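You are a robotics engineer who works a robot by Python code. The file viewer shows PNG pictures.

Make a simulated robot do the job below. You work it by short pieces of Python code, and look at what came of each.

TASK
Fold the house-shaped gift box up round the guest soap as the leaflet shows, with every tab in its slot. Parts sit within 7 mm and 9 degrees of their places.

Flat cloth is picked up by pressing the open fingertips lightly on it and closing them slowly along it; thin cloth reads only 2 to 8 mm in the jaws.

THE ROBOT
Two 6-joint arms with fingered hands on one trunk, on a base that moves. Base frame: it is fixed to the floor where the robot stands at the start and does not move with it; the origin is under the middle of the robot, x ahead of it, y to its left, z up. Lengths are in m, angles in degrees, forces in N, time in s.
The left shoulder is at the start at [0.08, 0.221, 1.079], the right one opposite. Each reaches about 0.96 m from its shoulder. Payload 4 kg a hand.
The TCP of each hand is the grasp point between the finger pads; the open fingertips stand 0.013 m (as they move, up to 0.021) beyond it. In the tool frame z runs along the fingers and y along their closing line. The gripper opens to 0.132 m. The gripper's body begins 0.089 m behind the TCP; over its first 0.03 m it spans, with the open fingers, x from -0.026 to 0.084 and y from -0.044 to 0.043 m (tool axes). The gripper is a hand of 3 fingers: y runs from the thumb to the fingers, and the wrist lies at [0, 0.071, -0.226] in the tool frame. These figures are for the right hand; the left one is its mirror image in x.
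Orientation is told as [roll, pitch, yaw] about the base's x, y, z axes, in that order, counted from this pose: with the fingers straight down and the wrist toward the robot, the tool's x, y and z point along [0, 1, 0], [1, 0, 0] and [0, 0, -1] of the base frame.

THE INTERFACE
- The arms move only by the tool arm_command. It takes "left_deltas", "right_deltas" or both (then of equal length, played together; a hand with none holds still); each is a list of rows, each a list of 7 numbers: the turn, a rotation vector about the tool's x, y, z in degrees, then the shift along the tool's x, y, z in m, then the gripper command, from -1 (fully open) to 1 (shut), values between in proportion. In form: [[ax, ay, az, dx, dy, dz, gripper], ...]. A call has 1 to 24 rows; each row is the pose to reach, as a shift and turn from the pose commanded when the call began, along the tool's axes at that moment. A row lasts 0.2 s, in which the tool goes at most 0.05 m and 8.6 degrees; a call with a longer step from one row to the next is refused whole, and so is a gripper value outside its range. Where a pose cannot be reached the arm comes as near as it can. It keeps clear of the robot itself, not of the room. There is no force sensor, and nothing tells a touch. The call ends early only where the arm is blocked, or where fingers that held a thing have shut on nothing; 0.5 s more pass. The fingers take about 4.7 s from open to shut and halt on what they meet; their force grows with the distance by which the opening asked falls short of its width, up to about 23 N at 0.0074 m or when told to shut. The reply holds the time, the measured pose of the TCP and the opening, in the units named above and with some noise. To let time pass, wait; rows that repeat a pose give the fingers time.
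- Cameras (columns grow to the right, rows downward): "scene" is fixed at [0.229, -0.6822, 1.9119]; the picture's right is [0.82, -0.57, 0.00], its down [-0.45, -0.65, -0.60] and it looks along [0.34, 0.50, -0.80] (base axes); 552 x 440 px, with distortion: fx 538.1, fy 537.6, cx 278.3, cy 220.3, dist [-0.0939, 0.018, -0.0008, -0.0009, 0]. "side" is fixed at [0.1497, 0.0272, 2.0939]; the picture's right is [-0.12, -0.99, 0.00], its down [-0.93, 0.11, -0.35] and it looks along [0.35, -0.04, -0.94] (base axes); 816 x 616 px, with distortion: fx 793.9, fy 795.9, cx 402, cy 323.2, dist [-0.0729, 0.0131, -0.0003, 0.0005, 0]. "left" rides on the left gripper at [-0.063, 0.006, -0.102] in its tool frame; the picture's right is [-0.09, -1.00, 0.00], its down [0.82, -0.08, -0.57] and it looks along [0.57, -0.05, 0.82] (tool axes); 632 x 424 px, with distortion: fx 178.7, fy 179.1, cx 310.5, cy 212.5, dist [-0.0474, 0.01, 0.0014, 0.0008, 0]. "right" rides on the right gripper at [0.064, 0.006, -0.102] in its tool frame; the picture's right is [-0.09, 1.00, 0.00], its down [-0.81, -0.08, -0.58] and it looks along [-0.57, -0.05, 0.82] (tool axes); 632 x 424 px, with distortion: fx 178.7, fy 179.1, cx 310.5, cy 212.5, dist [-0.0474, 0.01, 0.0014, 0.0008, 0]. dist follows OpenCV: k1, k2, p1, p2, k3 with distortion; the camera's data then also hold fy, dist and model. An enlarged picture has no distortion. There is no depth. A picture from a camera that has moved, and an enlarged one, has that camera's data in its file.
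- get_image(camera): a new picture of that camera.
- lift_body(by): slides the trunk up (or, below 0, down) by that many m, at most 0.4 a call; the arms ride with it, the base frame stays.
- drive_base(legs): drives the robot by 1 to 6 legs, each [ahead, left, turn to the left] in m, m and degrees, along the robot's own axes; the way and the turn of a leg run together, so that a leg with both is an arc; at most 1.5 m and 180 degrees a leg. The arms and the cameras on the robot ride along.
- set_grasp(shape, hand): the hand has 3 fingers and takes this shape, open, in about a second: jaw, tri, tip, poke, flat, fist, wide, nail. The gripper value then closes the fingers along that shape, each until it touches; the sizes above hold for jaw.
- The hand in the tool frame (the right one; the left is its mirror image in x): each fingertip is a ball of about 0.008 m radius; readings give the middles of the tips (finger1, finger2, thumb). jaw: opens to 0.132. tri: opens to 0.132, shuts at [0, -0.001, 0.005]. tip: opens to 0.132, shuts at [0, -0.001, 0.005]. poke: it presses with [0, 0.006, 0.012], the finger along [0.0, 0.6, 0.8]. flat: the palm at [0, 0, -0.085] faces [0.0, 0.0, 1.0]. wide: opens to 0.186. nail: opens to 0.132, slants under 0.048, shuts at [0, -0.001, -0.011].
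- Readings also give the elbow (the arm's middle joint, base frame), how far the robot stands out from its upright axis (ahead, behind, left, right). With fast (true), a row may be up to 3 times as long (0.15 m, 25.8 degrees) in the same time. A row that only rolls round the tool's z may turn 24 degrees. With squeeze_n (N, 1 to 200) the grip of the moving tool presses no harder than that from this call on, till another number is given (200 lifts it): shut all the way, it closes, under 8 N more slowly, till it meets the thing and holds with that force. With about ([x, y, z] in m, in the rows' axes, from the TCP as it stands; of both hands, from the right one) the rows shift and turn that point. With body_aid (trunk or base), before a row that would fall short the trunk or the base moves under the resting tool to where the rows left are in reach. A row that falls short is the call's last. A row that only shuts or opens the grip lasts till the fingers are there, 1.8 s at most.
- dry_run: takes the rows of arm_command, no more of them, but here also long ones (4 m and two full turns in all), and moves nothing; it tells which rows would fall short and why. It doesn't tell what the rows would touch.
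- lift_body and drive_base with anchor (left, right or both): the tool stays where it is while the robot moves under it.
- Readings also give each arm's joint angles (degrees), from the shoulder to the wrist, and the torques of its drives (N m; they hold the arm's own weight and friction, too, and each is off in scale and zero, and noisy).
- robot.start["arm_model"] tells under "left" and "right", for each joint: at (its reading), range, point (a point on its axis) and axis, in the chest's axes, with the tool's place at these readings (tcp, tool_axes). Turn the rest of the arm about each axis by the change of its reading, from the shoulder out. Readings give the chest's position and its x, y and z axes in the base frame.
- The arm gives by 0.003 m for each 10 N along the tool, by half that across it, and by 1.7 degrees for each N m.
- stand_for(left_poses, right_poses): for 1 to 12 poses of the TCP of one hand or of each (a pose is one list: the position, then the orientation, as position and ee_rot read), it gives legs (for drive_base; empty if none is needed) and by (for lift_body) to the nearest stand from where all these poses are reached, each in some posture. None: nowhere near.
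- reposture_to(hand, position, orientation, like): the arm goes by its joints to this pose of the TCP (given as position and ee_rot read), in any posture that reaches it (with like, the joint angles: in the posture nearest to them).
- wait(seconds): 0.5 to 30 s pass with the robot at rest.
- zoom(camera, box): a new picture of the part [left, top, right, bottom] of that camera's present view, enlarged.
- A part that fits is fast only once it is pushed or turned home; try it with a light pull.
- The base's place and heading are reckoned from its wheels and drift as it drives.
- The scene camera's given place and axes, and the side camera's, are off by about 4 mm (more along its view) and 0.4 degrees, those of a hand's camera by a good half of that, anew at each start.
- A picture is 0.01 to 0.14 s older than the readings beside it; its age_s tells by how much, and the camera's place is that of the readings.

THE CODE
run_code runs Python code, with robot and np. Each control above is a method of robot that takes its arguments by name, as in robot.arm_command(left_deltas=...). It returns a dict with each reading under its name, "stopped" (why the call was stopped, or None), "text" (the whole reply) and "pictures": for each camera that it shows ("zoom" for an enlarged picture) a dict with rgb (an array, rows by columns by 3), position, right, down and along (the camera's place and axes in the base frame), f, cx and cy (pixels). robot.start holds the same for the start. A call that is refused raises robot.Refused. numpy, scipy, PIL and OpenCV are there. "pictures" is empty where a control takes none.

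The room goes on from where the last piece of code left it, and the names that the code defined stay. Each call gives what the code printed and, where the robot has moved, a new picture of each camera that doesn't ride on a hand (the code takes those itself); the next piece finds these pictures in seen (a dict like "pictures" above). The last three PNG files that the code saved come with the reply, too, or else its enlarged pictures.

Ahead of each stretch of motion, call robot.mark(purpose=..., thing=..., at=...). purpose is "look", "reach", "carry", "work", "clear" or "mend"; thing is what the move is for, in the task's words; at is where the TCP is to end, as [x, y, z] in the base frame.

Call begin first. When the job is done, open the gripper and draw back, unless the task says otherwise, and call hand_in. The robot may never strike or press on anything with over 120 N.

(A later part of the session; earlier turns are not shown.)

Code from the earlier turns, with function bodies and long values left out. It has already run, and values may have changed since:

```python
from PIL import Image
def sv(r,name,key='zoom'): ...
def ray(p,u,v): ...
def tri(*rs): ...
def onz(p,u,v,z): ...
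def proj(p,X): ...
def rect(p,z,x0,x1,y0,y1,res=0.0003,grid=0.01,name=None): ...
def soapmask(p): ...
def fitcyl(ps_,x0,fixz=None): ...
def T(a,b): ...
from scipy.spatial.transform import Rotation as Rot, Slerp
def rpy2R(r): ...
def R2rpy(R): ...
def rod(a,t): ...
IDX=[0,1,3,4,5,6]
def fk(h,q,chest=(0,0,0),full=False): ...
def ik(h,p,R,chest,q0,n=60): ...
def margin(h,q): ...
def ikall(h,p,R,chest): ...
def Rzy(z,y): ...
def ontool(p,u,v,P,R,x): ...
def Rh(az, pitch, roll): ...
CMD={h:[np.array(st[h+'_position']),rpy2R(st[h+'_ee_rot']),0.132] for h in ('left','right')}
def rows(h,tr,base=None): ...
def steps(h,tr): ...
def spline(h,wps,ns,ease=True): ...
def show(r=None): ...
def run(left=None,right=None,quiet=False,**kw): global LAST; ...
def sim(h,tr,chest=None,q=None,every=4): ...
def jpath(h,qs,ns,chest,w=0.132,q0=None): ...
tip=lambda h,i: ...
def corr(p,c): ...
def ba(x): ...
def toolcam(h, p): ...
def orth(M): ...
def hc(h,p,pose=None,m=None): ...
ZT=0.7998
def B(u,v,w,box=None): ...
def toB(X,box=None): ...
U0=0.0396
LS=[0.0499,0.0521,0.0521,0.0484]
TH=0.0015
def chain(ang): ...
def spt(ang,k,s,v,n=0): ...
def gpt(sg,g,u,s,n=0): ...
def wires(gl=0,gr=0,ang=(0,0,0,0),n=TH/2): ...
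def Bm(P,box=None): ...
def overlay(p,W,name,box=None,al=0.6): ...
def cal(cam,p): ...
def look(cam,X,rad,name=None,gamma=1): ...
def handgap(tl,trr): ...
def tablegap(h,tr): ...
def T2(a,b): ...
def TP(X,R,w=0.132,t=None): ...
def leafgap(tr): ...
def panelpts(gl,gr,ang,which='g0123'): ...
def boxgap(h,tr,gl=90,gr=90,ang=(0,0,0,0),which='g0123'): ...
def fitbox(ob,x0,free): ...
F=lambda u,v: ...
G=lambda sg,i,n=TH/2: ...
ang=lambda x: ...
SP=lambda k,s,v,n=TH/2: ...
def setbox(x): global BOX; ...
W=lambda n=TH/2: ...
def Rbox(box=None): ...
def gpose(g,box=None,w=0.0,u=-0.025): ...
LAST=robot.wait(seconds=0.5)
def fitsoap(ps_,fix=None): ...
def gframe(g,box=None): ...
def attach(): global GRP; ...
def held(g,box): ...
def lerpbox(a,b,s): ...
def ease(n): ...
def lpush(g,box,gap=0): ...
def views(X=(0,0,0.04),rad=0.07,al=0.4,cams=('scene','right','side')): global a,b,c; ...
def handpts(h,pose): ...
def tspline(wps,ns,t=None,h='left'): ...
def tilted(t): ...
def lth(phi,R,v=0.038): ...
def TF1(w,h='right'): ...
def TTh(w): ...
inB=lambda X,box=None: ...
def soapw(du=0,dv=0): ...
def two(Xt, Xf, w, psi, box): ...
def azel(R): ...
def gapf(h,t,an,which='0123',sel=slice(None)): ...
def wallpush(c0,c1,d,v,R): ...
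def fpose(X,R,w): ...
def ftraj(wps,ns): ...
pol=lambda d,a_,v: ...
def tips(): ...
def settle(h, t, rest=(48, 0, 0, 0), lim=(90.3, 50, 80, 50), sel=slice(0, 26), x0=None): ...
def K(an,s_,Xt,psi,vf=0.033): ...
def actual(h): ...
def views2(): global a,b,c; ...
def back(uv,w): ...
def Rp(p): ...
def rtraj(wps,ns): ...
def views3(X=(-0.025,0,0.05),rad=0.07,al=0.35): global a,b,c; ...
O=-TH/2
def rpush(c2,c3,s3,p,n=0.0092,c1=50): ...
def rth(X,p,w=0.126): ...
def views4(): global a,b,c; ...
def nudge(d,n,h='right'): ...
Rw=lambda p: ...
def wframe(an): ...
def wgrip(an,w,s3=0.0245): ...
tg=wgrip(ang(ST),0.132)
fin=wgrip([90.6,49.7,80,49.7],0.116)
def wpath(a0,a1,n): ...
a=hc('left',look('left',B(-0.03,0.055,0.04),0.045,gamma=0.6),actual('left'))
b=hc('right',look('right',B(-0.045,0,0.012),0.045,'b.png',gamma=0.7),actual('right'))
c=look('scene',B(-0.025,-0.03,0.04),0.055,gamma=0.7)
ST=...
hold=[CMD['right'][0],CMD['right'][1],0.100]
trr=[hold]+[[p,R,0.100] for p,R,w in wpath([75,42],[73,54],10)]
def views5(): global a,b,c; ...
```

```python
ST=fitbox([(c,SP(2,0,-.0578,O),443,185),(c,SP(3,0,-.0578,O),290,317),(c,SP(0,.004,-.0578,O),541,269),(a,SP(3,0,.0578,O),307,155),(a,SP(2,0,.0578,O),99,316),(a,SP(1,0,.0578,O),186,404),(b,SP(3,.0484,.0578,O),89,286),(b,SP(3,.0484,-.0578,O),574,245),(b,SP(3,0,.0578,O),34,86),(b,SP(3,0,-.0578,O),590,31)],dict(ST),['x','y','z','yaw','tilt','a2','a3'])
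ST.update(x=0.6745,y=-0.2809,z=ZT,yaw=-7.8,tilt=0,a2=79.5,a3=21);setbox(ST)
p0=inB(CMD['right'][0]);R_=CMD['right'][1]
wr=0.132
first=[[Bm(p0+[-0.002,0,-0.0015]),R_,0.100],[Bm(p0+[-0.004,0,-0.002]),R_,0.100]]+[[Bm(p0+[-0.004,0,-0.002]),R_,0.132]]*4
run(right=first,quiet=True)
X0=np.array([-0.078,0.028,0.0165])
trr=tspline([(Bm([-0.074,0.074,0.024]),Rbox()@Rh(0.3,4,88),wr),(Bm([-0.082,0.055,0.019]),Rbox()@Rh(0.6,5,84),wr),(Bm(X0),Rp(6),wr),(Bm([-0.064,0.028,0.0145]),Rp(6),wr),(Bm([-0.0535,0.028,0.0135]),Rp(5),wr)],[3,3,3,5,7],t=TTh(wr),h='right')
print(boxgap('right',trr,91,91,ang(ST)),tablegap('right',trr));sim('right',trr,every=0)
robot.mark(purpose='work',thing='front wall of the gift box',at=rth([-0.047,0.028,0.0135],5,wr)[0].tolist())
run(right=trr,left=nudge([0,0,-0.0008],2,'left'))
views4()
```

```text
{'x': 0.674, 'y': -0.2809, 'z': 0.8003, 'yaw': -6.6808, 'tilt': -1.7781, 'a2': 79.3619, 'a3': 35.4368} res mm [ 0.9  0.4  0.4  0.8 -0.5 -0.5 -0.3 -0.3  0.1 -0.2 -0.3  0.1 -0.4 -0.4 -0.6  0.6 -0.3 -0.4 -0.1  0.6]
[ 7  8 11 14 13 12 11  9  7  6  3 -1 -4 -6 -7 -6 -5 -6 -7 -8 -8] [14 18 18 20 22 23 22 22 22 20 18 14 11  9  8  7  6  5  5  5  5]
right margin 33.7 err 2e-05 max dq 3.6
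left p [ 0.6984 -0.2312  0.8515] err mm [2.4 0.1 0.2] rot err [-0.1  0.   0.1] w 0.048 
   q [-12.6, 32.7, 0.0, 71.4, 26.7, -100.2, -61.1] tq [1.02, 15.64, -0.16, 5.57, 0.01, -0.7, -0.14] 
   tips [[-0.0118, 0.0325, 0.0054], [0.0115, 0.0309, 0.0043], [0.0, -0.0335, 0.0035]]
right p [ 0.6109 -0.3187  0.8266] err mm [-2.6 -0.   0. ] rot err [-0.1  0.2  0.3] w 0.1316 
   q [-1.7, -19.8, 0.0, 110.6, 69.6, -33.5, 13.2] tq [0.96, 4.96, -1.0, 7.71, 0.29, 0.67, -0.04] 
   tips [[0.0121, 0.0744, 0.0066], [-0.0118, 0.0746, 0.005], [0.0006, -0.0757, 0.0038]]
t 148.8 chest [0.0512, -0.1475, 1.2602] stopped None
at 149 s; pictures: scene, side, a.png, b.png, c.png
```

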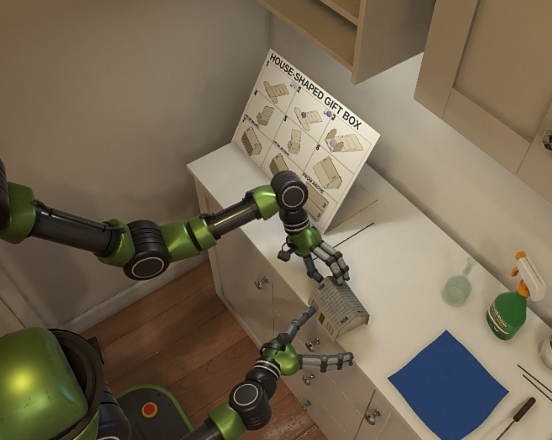

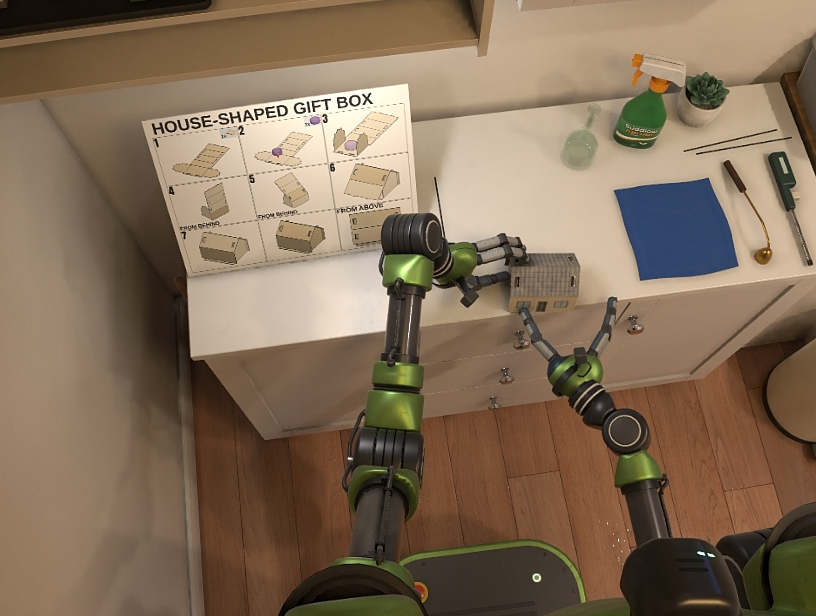

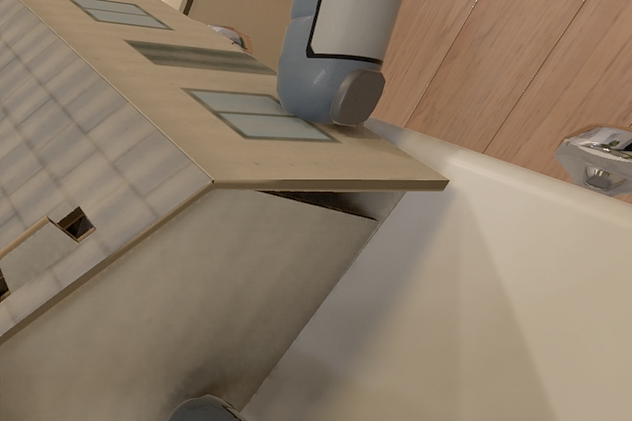

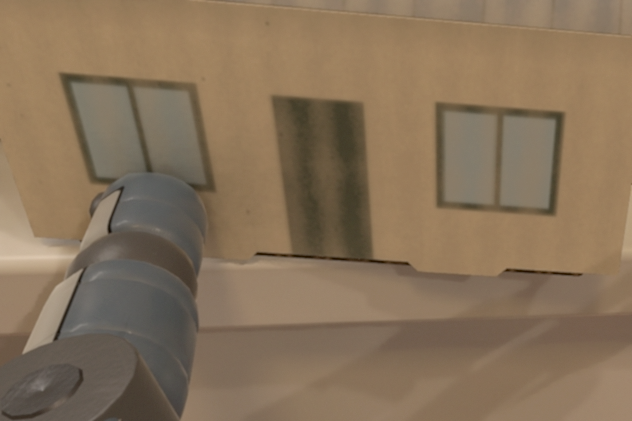

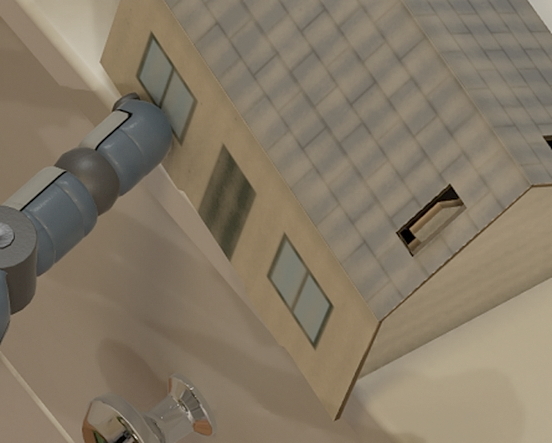

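```python
run(right=nudge([0.004,0,0],5))
views4()
```

```text
left p [ 0.698  -0.2307  0.8529] err mm [2.  0.6 1.6] rot err [-0.1  0.1  0.2] w 0.048 
   q [-12.6, 32.8, 0.0, 71.3, 26.8, -100.2, -61.0] tq [0.4, 14.69, -0.25, 5.4, 0.04, -1.1, -0.38] 
   tips [[-0.0117, 0.0331, 0.0061], [0.0115, 0.0309, 0.0043], [0.0, -0.0335, 0.0035]]
right p [ 0.6154 -0.3187  0.8262] err mm [-2.   0.5 -0.4] rot err [-0.   0.3  0.8] w 0.1317 
   q [-1.4, -19.2, 0.0, 110.1, 69.7, -34.4, 13.1] tq [1.2, 5.77, -0.71, 7.52, 0.07, 1.21, 0.09] 
   tips [[0.0121, 0.0744, 0.0066], [-0.0118, 0.0746, 0.005], [0.0006, -0.0757, 0.0038]]
t 150.5 chest [0.051, -0.1475, 1.2602] stopped None
at 151 s; pictures: scene, side, a.png, b.png, c.png
```

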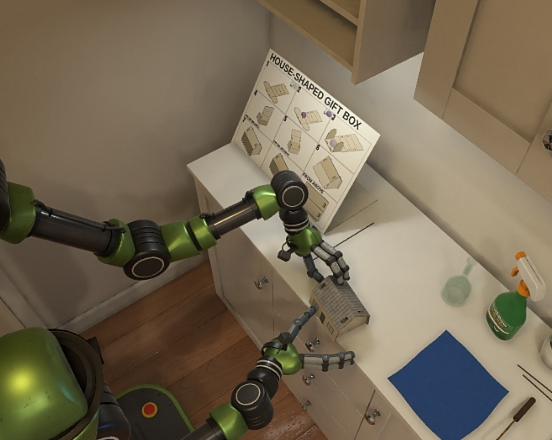

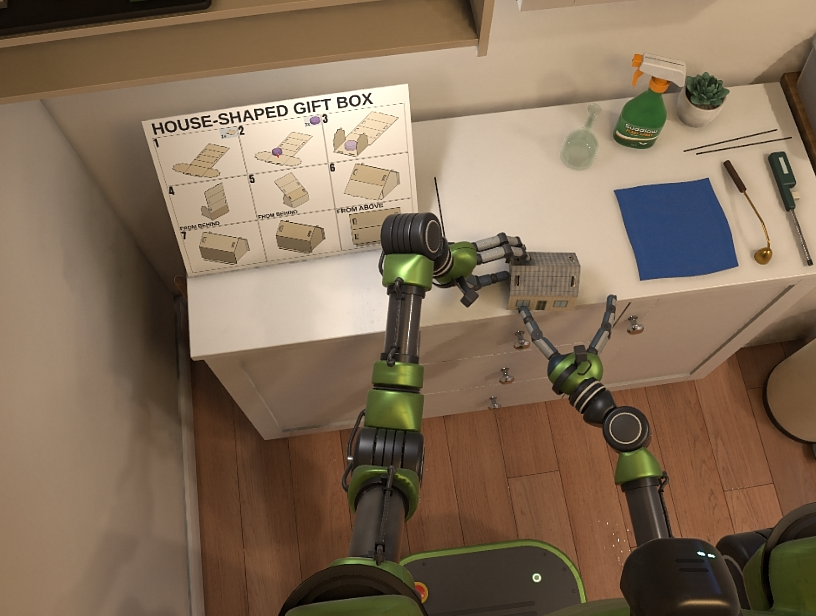

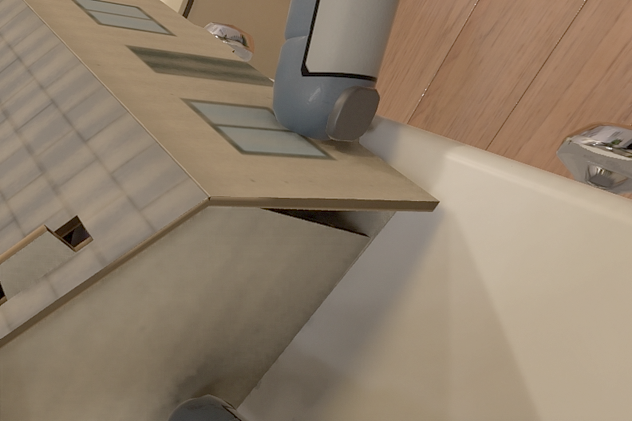

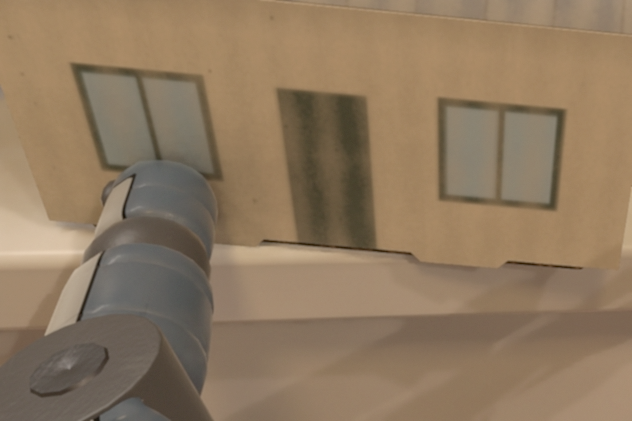

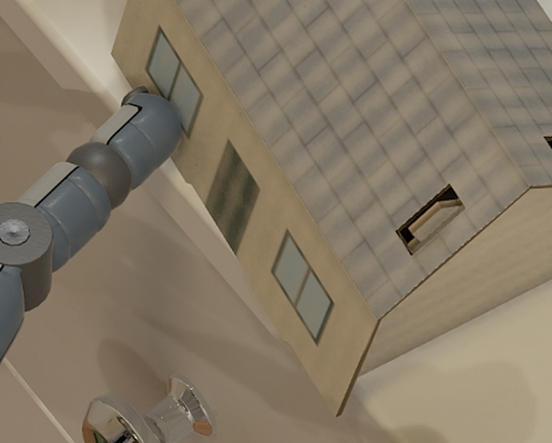

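```python
views4()
print(ST)
print(CMD)
```

```text
{'x': 0.6745, 'y': -0.2809, 'z': 0.7998, 'yaw': -7.8, 'tilt': 0, 'roll': 0, 'gl': np.float64(92.28982809728649), 'gr': np.float64(90.84931234557823), 'a0': np.float64(90.64007804828984), 'a1': np.float64(49.71459160068138), 'a2': 79.5, 'a3': 21}
{'left': [array([ 0.696 , -0.2313,  0.8513]), array([[ 0.9797,  0.185 ,  0.0778],
       [ 0.1469, -0.3964, -0.9063],
       [-0.1368,  0.8993, -0.4155]]), 0.047], 'right': [array([ 0.6174, -0.3192,  0.8266]), array([[ 0.1064, -0.105 ,  0.9888],
       [ 0.1619, -0.9793, -0.1214],
       [ 0.9811,  0.173 , -0.0872]]), np.float64(0.132)]}
at 151 s; pictures: a.png, b.png, c.png
```

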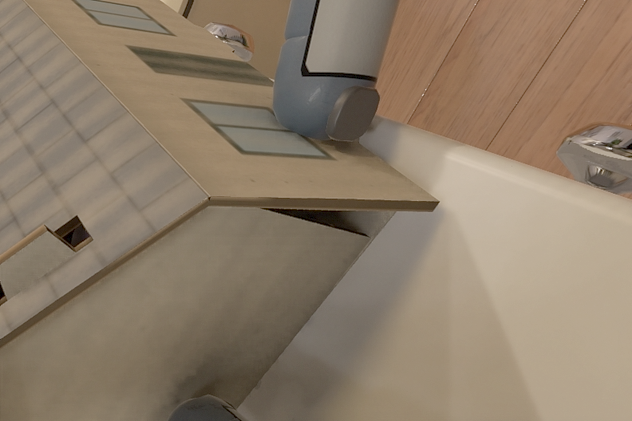

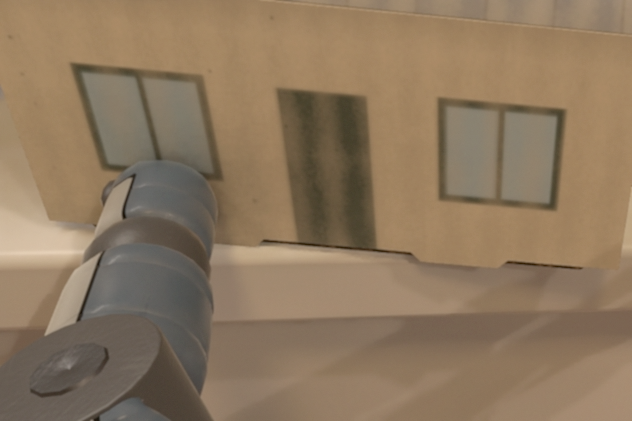

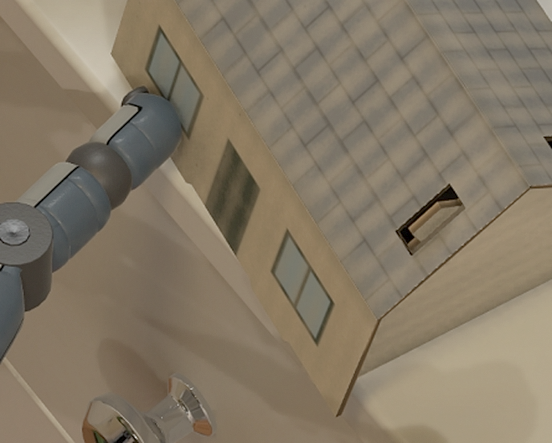

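```python
p1=robot.get_image(camera='scene')['pictures']['scene'];Image.fromarray(p1['rgb']).resize((1104,880),Image.LANCZOS).save('a.png')
p2=look('side',[0.82,0.05,0.88],0.13,'b.png')
p3=look('side',B(0,0,0.03),0.16,'c.png')
print(LS,U0,TH)
```

```text
[0.0499, 0.0521, 0.0521, 0.0484] 0.0396 0.0015
at 151 s; pictures: a.png, b.png, c.png
```

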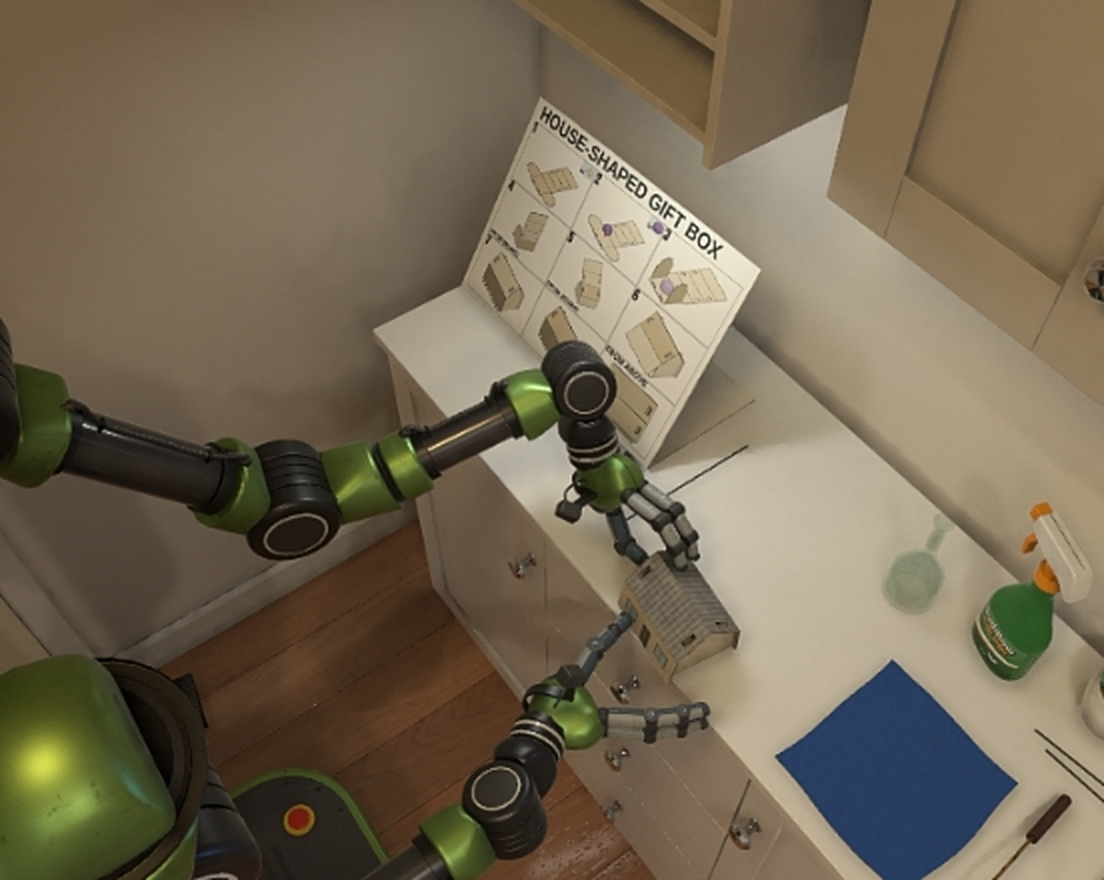

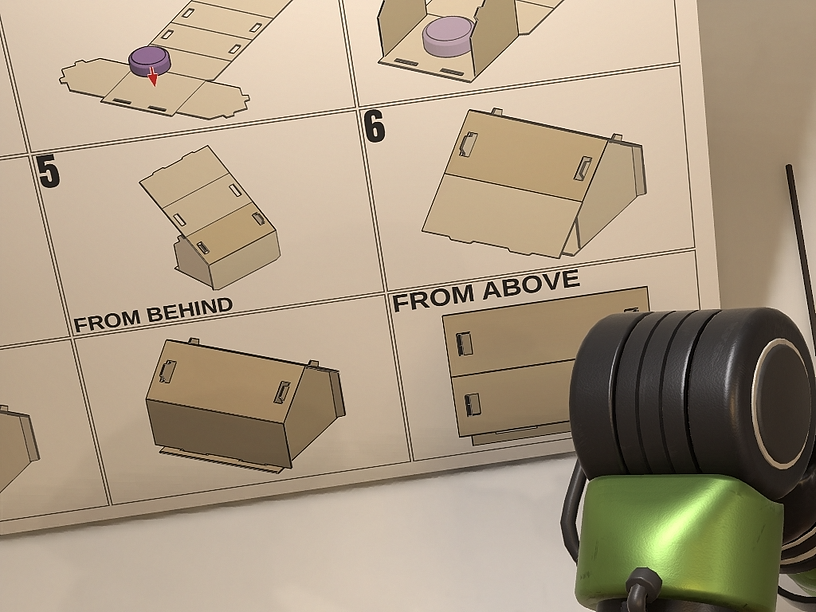

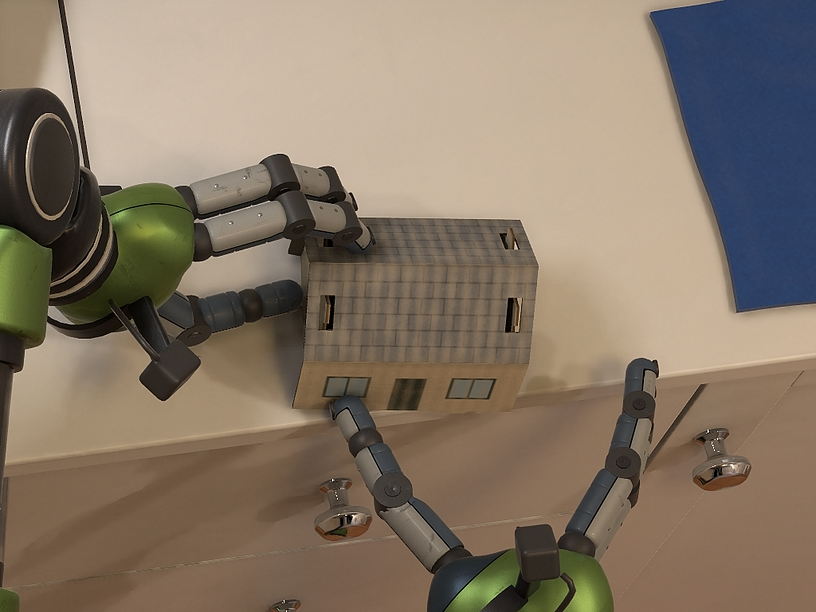

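```python
full=robot.get_image(camera='side')['pictures']['side']
Image.fromarray(full['rgb']).save('a.png')
p2=look('side',[0.80,0.165,0.85],0.05,'b.png')
p3=look('side',[0.795,0.075,0.85],0.045,'c.png')
```

```text
at 151 s; pictures: a.png, b.png, c.png
```

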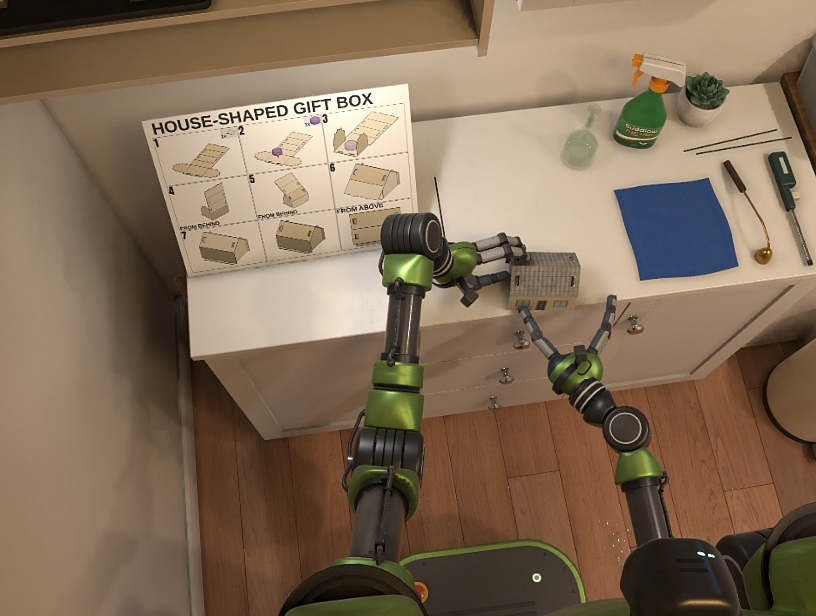

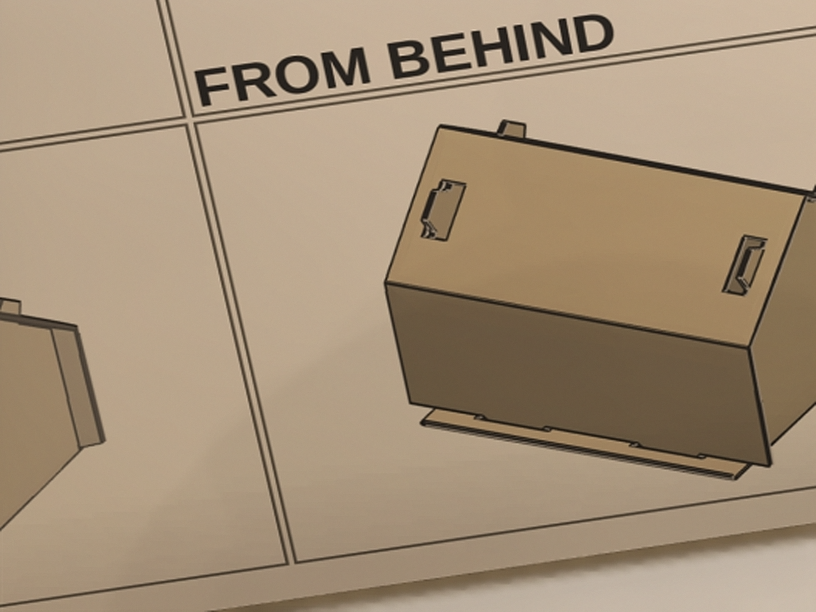

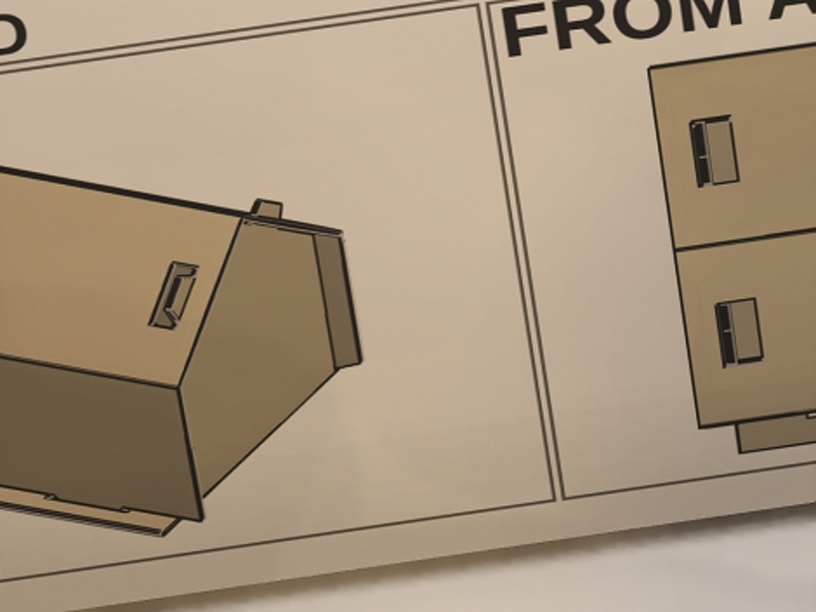

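```python
ST.update(x=0.677,yaw=-9.5,a3=40);setbox(ST)
pa=look('side',B(0,0,0.04),0.085,gamma=0.8);pb=look('scene',B(0,0,0.04),0.09,gamma=0.7)
overlay(pa,W(O),'a.png',al=0.4);overlay(pb,W(O),'b.png',al=0.4)
pc=hc('left',look('left',B(-0.045,0.05,0.006),0.02,'c.png',gamma=0.5),actual('left'))
show()
```

```text
left p [ 0.698  -0.2307  0.8529] err mm [2.  0.6 1.6] rot err [-0.1  0.1  0.2] w 0.048 
   q [-12.6, 32.8, 0.0, 71.3, 26.8, -100.2, -61.0] tq [0.4, 14.69, -0.25, 5.4, 0.04, -1.1, -0.38] 
   tips [[-0.0117, 0.0331, 0.0061], [0.0115, 0.0309, 0.0043], [0.0, -0.0335, 0.0035]]
right p [ 0.6154 -0.3187  0.8262] err mm [-2.   0.5 -0.4] rot err [-0.   0.3  0.8] w 0.1317 
   q [-1.4, -19.2, 0.0, 110.1, 69.7, -34.4, 13.1] tq [1.2, 5.77, -0.71, 7.52, 0.07, 1.21, 0.09] 
   tips [[0.0121, 0.0744, 0.0066], [-0.0118, 0.0746, 0.005], [0.0006, -0.0757, 0.0038]]
t 150.5 chest [0.051, -0.1475, 1.2602] stopped None
at 151 s; pictures: a.png, b.png, c.png
```

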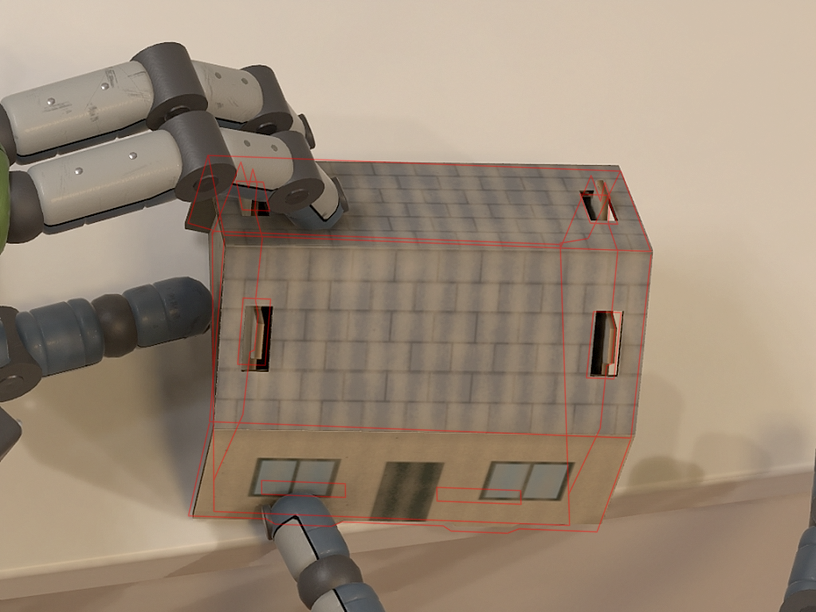

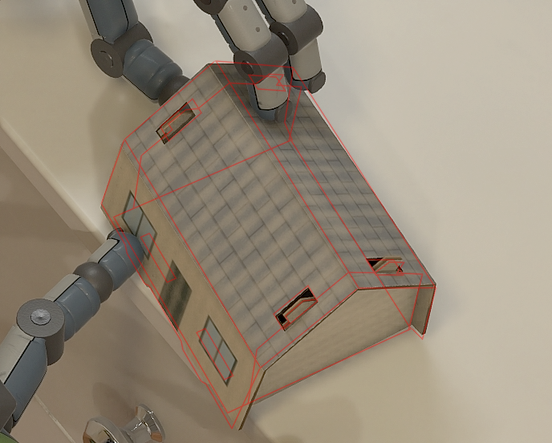

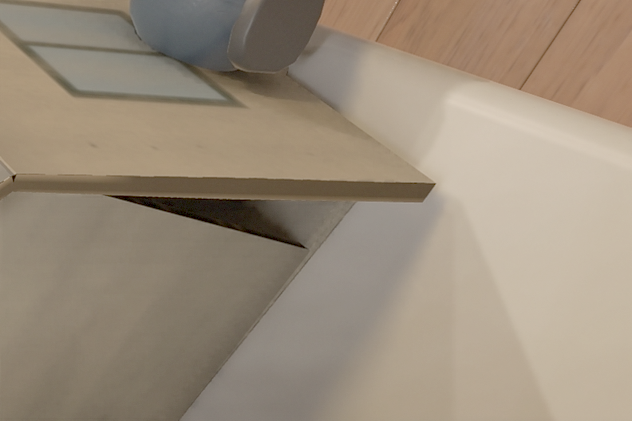

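```python
V=0.0578
ob=[(pa,SP(2,0,V),224,246),(pa,SP(2,0,-V),652,251),(pa,SP(3,0,V,0),215,428),(pa,SP(3,0,-V,0),634,435),(pa,SP(3,LS[3],V,O),194,516),(pa,SP(3,LS[3],-V,O),601,524),(pa,SP(1,0,-V,O),619,166),
(pb,SP(2,0,V,0),211,64),(pb,SP(2,0,-V),358,289),(pb,SP(3,0,V,O),121,147),(pb,SP(3,0,-V),264,370),(pb,SP(3,LS[3],V,O),102,205),(pb,SP(3,LS[3],-V,0),241,429),(pb,SP(1,0,-V,0),435,285),(pb,SP(0,0,-V,0),424,334)]
S2=fitbox(ob,ST,['x','y','yaw','a0','a1','a2','a3'])
S3=fitbox(ob,ST,['x','y','yaw','a3'])
S4=fitbox(ob,ST,['x','y','yaw','a3','tilt','roll','z'])
ST=S2;setbox(ST)
print(chain(ang(ST)))
tips()
overlay(pc,W(TH/2),'c.png',al=0.4)
pd=look('scene',B(-0.04,-0.05,0.01),0.03,'a.png',gamma=0.55)
pe=hc('right',look('right',B(-0.048,-0.02,0.003),0.025,'b.png',gamma=0.6),actual('right'))
```

```text
{'x': 0.6793, 'y': -0.2814, 'yaw': -8.0058, 'a0': 93.6734, 'a1': 47.4564, 'a2': 78.4853, 'a3': 43.0706} res mm [-0.1 -0.3 -0.6  0.1 -0.5  0.3  0.   0.1 -0.3  0.2 -0.1 -0.3 -0.6  0.2 -0.5  0.4  0.7  0.2 -0.5 -0.9  0.5 -0.3  0.1  0.8 -0.1 -0.3  0.1  0.3  0.8  1.7]
{'x': 0.6763, 'y': -0.281, 'yaw': -7.85, 'a3': 42.3243} res mm [ 0.1 -0.5 -0.5 -0.5 -0.3  0.   0.2 -0.4 -0.1  0.3  0.2 -0.5 -0.6  0.3 -0.5  0.1  1.  -0.2 -0.3 -1.1  1.  -0.6 -0.1  0.8  0.1 -0.4 -0.1  0.2 -1.6  2.8]
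{'x': 0.6782, 'y': -0.2811, 'yaw': -8.0242, 'a3': 40.4118, 'tilt': 2.0587, 'roll': 0.2938, 'z': 0.8008} res mm [ 0.6 -0.1  0.   0.5 -0.3 -0.1  0.1 -0.  -0.4  0.1 -0.3 -0.2  0.1 -0.4 -1.1  0.1  0.1  0.3 -0.1 -1.   0.8 -0.2  0.1  0.6 -0.1 -0.2  0.2 -0.5  0.   1.2]
(array([[ 0.0396,  0.0008],
       [ 0.0364,  0.0505],
       [-0.0042,  0.0832],
       [-0.0443,  0.05  ],
       [-0.0505,  0.002 ]]), array([1.6349, 2.4632, 3.833 , 4.5847]))
left [array([ 7.6, 31.1, 80.3]), array([28.7, 40. , 75.9]), array([ 2.3, 61.1, 19.9])]
right [array([ -46. , -117.1,   51. ]), array([ -49.5, -121.5,   27.7]), array([-54.6,  28.6,  14. ])]
at 151 s; pictures: c.png, a.png, b.png
```

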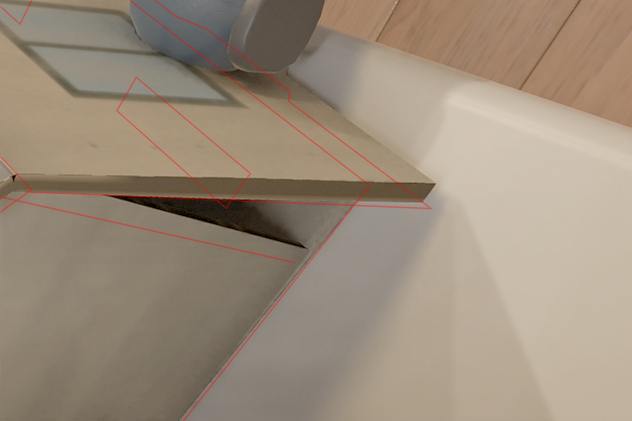

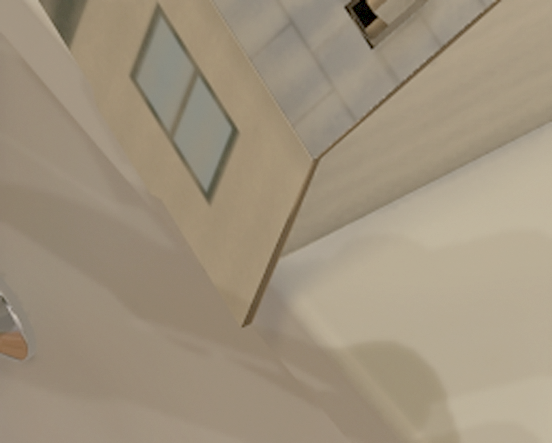

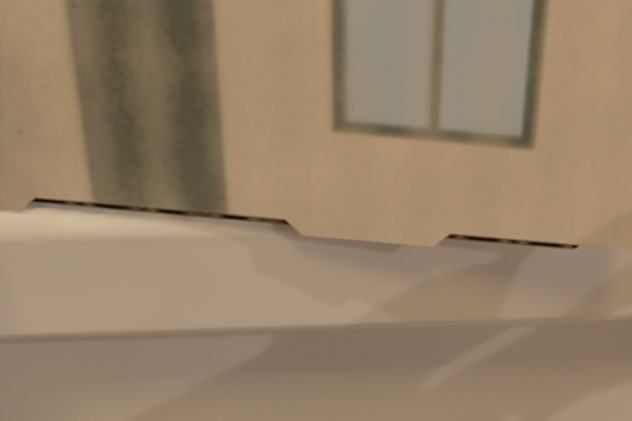

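```python
ST=dict(S4);ST.update(tilt=0,roll=0,z=ZT);setbox(ST)
Rq=lambda p,r,az=0:Rbox()@Rh(az,p,r)
t0=TTh(0.132)
print(inB(CMD['right'][0]+CMD['right'][1]@t0))
trR=tspline([(B(-0.074,0.026,0.017),Rq(8,78,0.8),0.132),(B(-0.088,0.010,0.034),Rq(43,36),0.132),(B(-0.088,0.001,0.036),Rq(72,6),0.132),(B(-0.087,0,0.024),Rq(84,0),0.132)],[3,9,6,3],t=t0,h='right')
pL,RL,wL=CMD['left']
trL=[CMD['left']]*3+spline('left',[(pL+Rbox()@np.array([0.003,0.008,0.009]),RL,0.05),(pL+Rbox()@np.array([-0.02,0.075,0.03]),RL,0.08)],[3,7])
print(steps('right',trR),steps('left',trL))
sim('right',trR,every=2);sim('left',trL)
an=[90.6,49.7,79.5,20]
print('box R',boxgap('right',trR,ang=an));print('box L',boxgap('left',trL,ang=an));print('hh',handgap(trL,trR));print('tab',tablegap('right',trR),tablegap('left',trL));print('leaf',leafgap(trL))
for w in (0.1,0.09,0.082,0.078):
    print(w,boxgap('right',[[B(0.0411-w/2,0,0.017),Rq(88,0),w]],ang=[90.6,49.7,79.5,50],which='12'))
```

```text
[-0.0533  0.0275  0.0135]
(np.float64(0.010042324246859914), np.float64(7.485736174907988)) (np.float64(0.015609964979934826), np.float64(2.312465572560375e-15))
0 [ 0.614 -0.319  0.827] [ -2. -19. 110.  68. -33.  14.] wrist [ 0.384 -0.361  0.861] elbow [ 0.041 -0.372  0.894]
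2 [ 0.6   -0.318  0.831] [ -2. -21. 114.  62. -34.  21.] wrist [ 0.371 -0.359  0.874] elbow [ 0.028 -0.373  0.897]
4 [ 0.599 -0.317  0.844] [ -1. -20. 120.  45. -47.  36.] wrist [ 0.38  -0.363  0.92 ] elbow [ 0.037 -0.371  0.895]
6 [ 0.604 -0.315  0.858] [ -1. -15. 125.  34. -67.  45.] wrist [ 0.404 -0.364  0.975] elbow [ 0.071 -0.37   0.888]
8 [ 0.611 -0.314  0.871] [ -2.  -7. 127.  27. -86.  49.] wrist [ 0.436 -0.357  1.024] elbow [ 0.122 -0.369  0.884]
10 [ 0.62  -0.31   0.879] [  -5.    2.  125.   22. -103.   50.] wrist [ 0.475 -0.341  1.063] elbow [ 0.18  -0.365  0.887]
12 [ 0.633 -0.305  0.88 ] [  -6.   11.  118.   21. -115.   47.] wrist [ 0.526 -0.33   1.089] elbow [ 0.239 -0.358  0.901]
14 [ 0.647 -0.297  0.874] [  -6.   20.  109.   20. -115.   42.] wrist [ 0.582 -0.323  1.11 ] elbow [ 0.294 -0.352  0.923]
16 [ 0.657 -0.288  0.865] [  -7.   29.   98.   18. -115.   35.] wrist [ 0.635 -0.307  1.125] elbow [ 0.341 -0.343  0.951]
18 [ 0.663 -0.282  0.849] [  -7.   34.   87.   17. -115.   30.] wrist [ 0.68  -0.301  1.119] elbow [ 0.37  -0.339  0.974]
20 [ 0.665 -0.279  0.836] [  -7.   38.   78.   16. -115.   26.] wrist [ 0.706 -0.297  1.104] elbow [ 0.385 -0.337  0.987]
right margin 0.0 err 0.22013 max dq 9.8
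0 [ 0.696 -0.231  0.851] [ -13.   33.   70.   27. -100.  -62.] wrist [ 0.692 -0.055  1.009] elbow [0.358 0.021 0.967]
4 [ 0.699 -0.229  0.856] [ -12.   33.   70.   27. -100.  -62.] wrist [ 0.694 -0.053  1.013] elbow [0.361 0.021 0.969]
8 [ 0.698 -0.202  0.87 ] [ -10.   33.   74.   27. -104.  -63.] wrist [ 0.693 -0.026  1.027] elbow [0.36  0.033 0.966]
12 [ 0.687 -0.154  0.881] [  -5.   30.   80.   28. -109.  -65.] wrist [0.682 0.022 1.039] elbow [0.349 0.053 0.957]
left margin 6.0 err 1e-05 max dq 1.9
box R [-6 -6  0  4  8 11 15 17 20 21 23 23 24 24 23 21 24 20 13 11  9]
box L [-5 -5 -5 -3  0  4  7 11 15 22 34 45 52]
hh [ 52  58  65  70  75  81  85  90  97 105 116 110 100  88  76  62  49  38  28  18  14]
tab [ 5  8 14 18 21 25 28 32 34 37 39 40 40 41 41 42 42 41 38 35 30] [10 10 10 12 14 18 21 22 23 25 26 27 27]
leaf [ 93  93  93  92  92  92  94  95  98  96  96  99 101]
0.1 [1]
0.09 [5]
0.082 [6]
0.078 [3]
at 151 s; pictures: none, as the robot has not moved
```

```python
pR,RR,_=CMD['right']
Rend=Rq(90,180)
sl=Slerp([0,1],Rot.from_matrix([RR,Rend]));S_=lambda s:sl(s).as_matrix()
print('angle',Rot.from_matrix(Rend@RR.T).magnitude()*57.3, inB(pR))
trR=spline('right',[(pR+Rbox()@np.array([-0.021,0,0.004]),S_(0.02),0.132),(B(-0.058,-0.02,0.095),S_(0.42),0.132),(B(-0.02,-0.003,0.108),S_(0.82),0.132),(B(-0.013,0,0.075),S_(0.98),0.132),(B(-0.013,0,0.05),Rend,0.132)],[3,8,8,4,3])
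trL=[CMD['left']]*3+spline('left',[(pL+Rbox()@np.array([0.003,0.008,0.009]),RL,0.05),(pL+Rbox()@np.array([-0.015,0.085,0.025]),RL,0.08)],[3,7])
print(steps('right',trR),steps('left',trL))
sim('right',trR,every=2);sim('left',trL)
print('box R',boxgap('right',trR,ang=an));print('box L',boxgap('left',trL,ang=an));print('hh',handgap(trL,trR));print('tab',tablegap('right',trR),tablegap('left',trL));print('leaf',leafgap(trL))
for t in trR[::2]: print(np.round(inB(t[0]+t[1]@t0)*1e3),np.round(inB(t[0]+t[1]@TF1(0.132))*1e3))
for w in (0.1,0.09,0.082,0.078):
    print(w,boxgap('right',[[B(0.0411-w/2,0,0.017),Rend,w]],ang=[90.6,49.7,79.5,50],which='12'))
```

```text
angle 124.09029593973071 [-0.0548 -0.0462  0.0268]
(np.float64(0.01258129368174927), np.float64(6.610881259576255)) (np.float64(0.017265542832712928), np.float64(2.312465572560375e-15))
0 [ 0.613 -0.319  0.827] [ -2. -19. 110.  70. -33.  13.] wrist [ 0.383 -0.36   0.859] elbow [ 0.041 -0.372  0.894]
2 [ 0.598 -0.317  0.829] [ -3. -22. 112.  68. -31.  16.] wrist [ 0.367 -0.355  0.863] elbow [ 0.025 -0.375  0.898]
4 [ 0.598 -0.313  0.838] [ -9. -22. 116.  50. -23.  43.] wrist [ 0.367 -0.33   0.885] elbow [ 0.027 -0.385  0.898]
6 [ 0.603 -0.307  0.858] [-16. -19. 120.  11. -24.  94.] wrist [ 0.376 -0.298  0.926] elbow [ 0.047 -0.392  0.893]
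8 [ 0.61  -0.299  0.88 ] [-21. -13. 124. -10. -36. 125.] wrist [ 0.394 -0.269  0.972] elbow [ 0.082 -0.386  0.887]
10 [ 0.617 -0.293  0.894] [-23.  -7. 125. -18. -49. 141.] wrist [ 0.417 -0.248  1.012] elbow [ 0.123 -0.371  0.884]
12 [ 0.627 -0.289  0.9  ] [-23.   0. 123. -21. -59. 153.] wrist [ 0.447 -0.235  1.043] elbow [ 0.165 -0.354  0.886]
14 [ 0.64  -0.286  0.904] [-21.   7. 120. -21. -69. 163.] wrist [ 0.482 -0.23   1.072] elbow [ 0.208 -0.337  0.894]
16 [ 0.651 -0.283  0.907] [-19.  14. 116. -20. -77. 172.] wrist [ 0.519 -0.232  1.096] elbow [ 0.249 -0.327  0.906]
18 [ 0.659 -0.281  0.907] [-17.  19. 112. -18. -84. 172.] wrist [ 0.552 -0.241  1.115] elbow [ 0.281 -0.323  0.919]
20 [ 0.664 -0.28   0.89 ] [-14.  22. 107. -16. -86. 172.] wrist [ 0.579 -0.253  1.111] elbow [ 0.297 -0.325  0.927]
22 [ 0.665 -0.279  0.869] [-13.  23. 103. -13. -87. 172.] wrist [ 0.597 -0.265  1.098] elbow [ 0.304 -0.33   0.93 ]
24 [ 0.665 -0.279  0.853] [-12.  22. 101. -13. -85. 172.] wrist [ 0.601 -0.267  1.084] elbow [ 0.301 -0.332  0.928]
25 [ 0.665 -0.279  0.85 ] [-12.  22. 101. -13. -85. 172.] wrist [ 0.602 -0.268  1.081] elbow [ 0.3   -0.332  0.928]
right margin 0.0 err 0.13586 max dq 25.7
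0 [ 0.696 -0.231  0.851] [ -13.   33.   70.   27. -100.  -62.] wrist [ 0.692 -0.055  1.009] elbow [0.358 0.021 0.967]
4 [ 0.699 -0.229  0.856] [ -13.   33.   70.   27. -100.  -62.] wrist [ 0.694 -0.053  1.013] elbow [0.361 0.021 0.969]
8 [ 0.699 -0.2    0.868] [ -10.   33.   73.   27. -104.  -63.] wrist [ 0.695 -0.023  1.026] elbow [0.36  0.033 0.967]
12 [ 0.693 -0.145  0.876] [  -4.   31.   78.   28. -108.  -66.] wrist [0.689 0.031 1.034] elbow [0.353 0.056 0.96 ]
left margin 6.7 err 1e-05 max dq 1.7
box R [-5 -6  1  3  3  4  5 11 14 19 19 20 23 28 34 41 46 49 50 45 36 26 19 15 12 11]
box L [-5 -5 -5 -3  0  4  7 11 15 23 36 49 56]
hh [52 59 65 64 61 58 53 42 32 30 37 50 58 60 63 68 73 79 84 87 90 89 87 84 82 81]
tab [ 5  9 14 18 25 37 52 65 72 77 81 83 84 84 85 85 87 88 90 86 78 69 58 49 41 37] [10 10 10 12 15 18 20 21 22 22 22 22 22]
leaf [93 93 93 93 92 92 94 94 95 91 90 92 92]
[-57.  27.  14.] [ -51. -117.   51.]
[-71.  27.  18.] [ -67. -118.   52.]
[-65.  31.  33.] [ -74. -117.   53.]
[-50.  36.  61.] [ -80. -110.   64.]
[-33.  40.  89.] [ -85. -100.   78.]
[-16.  40. 108.] [-89. -88.  85.]
[  3.  36. 115.] [-91. -76.  86.]
[ 24.  30. 119.] [-90. -62.  89.]
[ 42.  23. 119.] [-87. -47.  92.]
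[ 53.  15. 115.] [-87. -33.  94.]
[60.  8. 92.] [-86. -21.  80.]
[62.  2. 67.] [-87. -14.  64.]
[62.  0. 50.] [-87. -12.  48.]
0.1 [0]
0.09 [4]
0.082 [6]
0.078 [5]
at 151 s; pictures: none, as the robot has not moved
```

```python
print(IDX)
am=robot.start['arm_model']['right'];print(am if len(str(am))<2500 else str(am)[:2500])
ch=np.array(LAST['chest position'])
def test(h,R,p,dz=0,n=14):
    tr=spline(h,[(p,R,0.1)],[n]);q=np.array(LAST[h+'_joint angles']);me=0
    for i,(p_,R_,w) in enumerate(tr):
        q,e=ik(h,p_,R_,ch+[0,0,dz*min(1,(i+1)/4)],q);me=max(me,e)
    return np.round(q[IDX]),round(margin(h,q)),round(me,4),'rot',round(Rot.from_matrix(R@CMD[h][1].T).magnitude()*57.3)
for dz in (0,0.1,0.15,0.2):
    for pt in (70,80,88):
        print('R top fingers behind',dz,pt,test('right',Rq(pt,0),B(0,0,0.017),dz),test('right',Rq(pt,0),B(-0.012,0,0.05),dz)[:2])
for pt in (30,45,60,75,90):
    print('L side thumb front',pt,test('left',Rq(pt,-90,-90),B(0,0,0.02)))
    print('L side fingers front',pt,test('left',Rq(pt,90,-90),B(0,0,0.02)))
    print('R side thumb front',pt,test('right',Rq(pt,90,90),B(0,0,0.02)))
```

```text
[0, 1, 3, 4, 5, 6]
{'at': [-2.63, 77.08, 0.0, 129.43, -1.84, 113.64, 1.27], 'range': [[-107.0, 107.0], [-66.0, 124.0], [0.0, 0.0], [2.0, 147.0], [-164.0, 164.0], [-115.0, 115.0], [-172.0, 172.0]], 'point': [[0.0761, -0.2215, 0.1039], [0.0765, -0.2214, 0.0003], [0.1861, -0.2164, -0.0245], [0.4502, -0.2043, -0.0454], [0.435, -0.205, 0.0695], [0.3306, -0.2099, 0.2772], [0.2859, -0.2099, 0.2234]], 'axis': [[0.0033, 0.0006, -1.0], [0.0458, -0.9989, -0.0004], [0.0, 0.0, 0.0], [0.0458, -0.9989, -0.0004], [-0.4488, -0.021, 0.8934], [0.0171, -0.9997, -0.0149], [-0.6386, 0.0005, -0.7696]], 'slides': [False, False, False, False, False, False, False], 'tcp': [0.2611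, -0.2097, 0.0512], 'tool_axes': [[0.0, 1.0, 0.0006], [1.0, 0.0, 0.0055], [0.0055, 0.0006, -1.0]]}
R top fingers behind 0 70 (array([  -9.,   30.,   86.,    8., -115.,   22.]), 0, 0.1274, 'rot', 99) (array([  -9.,   30.,   93.,   10., -115.,   24.]), 0)
R top fingers behind 0 80 (array([  -8.,   36.,   76.,   12., -115.,   23.]), 0, 0.1688, 'rot', 105) (array([  -8.,   36.,   84.,   15., -115.,   26.]), 0)
R top fingers behind 0 88 (array([  -7.,   42.,   65.,   15., -115.,   24.]), 0, 0.1886, 'rot', 109) (array([  -6.,   41.,   75.,   19., -115.,   28.]), 0)
R top fingers behind 0.1 70 (array([  -9.,   27.,   71.,    7., -115.,   19.]), 0, 0.0132, 'rot', 99) (array([ -10.,   25.,   79.,    7., -115.,   21.]), 0)
R top fingers behind 0.1 80 (array([  -8.,   34.,   59.,    9., -115.,   19.]), 0, 0.0443, 'rot', 105) (array([  -8.,   32.,   69.,   11., -115.,   21.]), 0)
R top fingers behind 0.1 88 (array([  -7.,   42.,   44.,   11., -115.,   18.]), 0, 0.0532, 'rot', 109) (array([  -7.,   38.,   57.,   13., -115.,   21.]), 0)
R top fingers behind 0.15 70 (array([  -9.,   27.,   62.,    6., -108.,   18.]), 7, 0.0, 'rot', 99) (array([ -10.,   25.,   71.,    7., -115.,   20.]), 0)
R top fingers behind 0.15 80 (array([  -8.,   36.,   47.,    9., -112.,   17.]), 3, 0.0, 'rot', 105) (array([  -9.,   32.,   59.,    9., -115.,   19.]), 0)
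R top fingers behind 0.15 88 (array([  -7.,   48.,   22.,   10., -108.,   15.]), 7, 0.0, 'rot', 109) (array([  -8.,   40.,   45.,   11., -115.,   18.]), 0)
R top fingers behind 0.2 70 (array([ -9.,  29.,  50.,   6., -99.,  17.]), 16, 0.0, 'rot', 99) (array([ -10.,   25.,   62.,    6., -107.,   19.]), 8)
R top fingers behind 0.2 80 (array([ -8.,  42.,  26.,   8., -98.,  15.]), 17, 0.0, 'rot', 105) (array([  -9.,   34.,   47.,    9., -110.,   17.]), 5)
R top fingers behind 0.2 88 (array([ -7.,  54.,   5.,   9., -95.,  13.]), 3, 0.0305, 'rot', 109) (array([  -8.,   46.,   24.,   10., -107.,   15.]), 8)
L side thumb front 30 (array([ -15.,   48.,   33.,   57., -115.,   -6.]), 0, 0.023, 'rot', 76)
L side fingers front 30 (array([ -17.,   24.,   73.,   51.,  -47., -167.]), 5, 0.0, 'rot', 105)
R side thumb front 30 (array([  12.,   39.,   48.,   56., -115.,   -6.]), 0, 0.1104, 'rot', 89)
L side thumb front 45 (array([ -18.,   57.,   21.,   45., -115.,   -2.]), 0, 0.0125, 'rot', 77)
L side fingers front 45 (array([ -20.,   25.,   78.,   29.,  -53., -157.]), 15, 0.0, 'rot', 108)
R side thumb front 45 (array([   9.,   38.,   58.,   49., -115.,    6.]), 0, 0.1319, 'rot', 92)
L side thumb front 60 (array([ -22.,   61.,   18.,   35., -114.,    7.]), 1, 0.0236, 'rot', 80)
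L side fingers front 60 (array([ -25.,   28.,   79.,   12.,  -60., -153.]), 19, 0.0, 'rot', 112)
R side thumb front 60 (array([   4.,   39.,   64.,   40., -115.,   14.]), 0, 0.1563, 'rot', 97)
L side thumb front 75 (array([ -26.,   59.,   27.,   26., -115.,   18.]), 0, 0.0392, 'rot', 85)
L side fingers front 75 (array([ -30.,   32.,   77.,   -4.,  -67., -152.]), 20, 0.0, 'rot', 117)
R side thumb front 75 (array([  -1.,   40.,   66.,   29., -115.,   20.]), 0, 0.1799, 'rot', 103)
L side thumb front 90 (array([ -30.,   71.,    6.,   16., -110.,   24.]), 4, 0.0586, 'rot', 92)
L side fingers front 90 (array([ -36.,   36.,   71.,  -18.,  -71., -152.]), 20, 0.0, 'rot', 124)
R side thumb front 90 (array([  -6.,   43.,   63.,   16., -115.,   24.]), 0, 0.195, 'rot', 111)
at 151 s; pictures: none, as the robot has not moved
```

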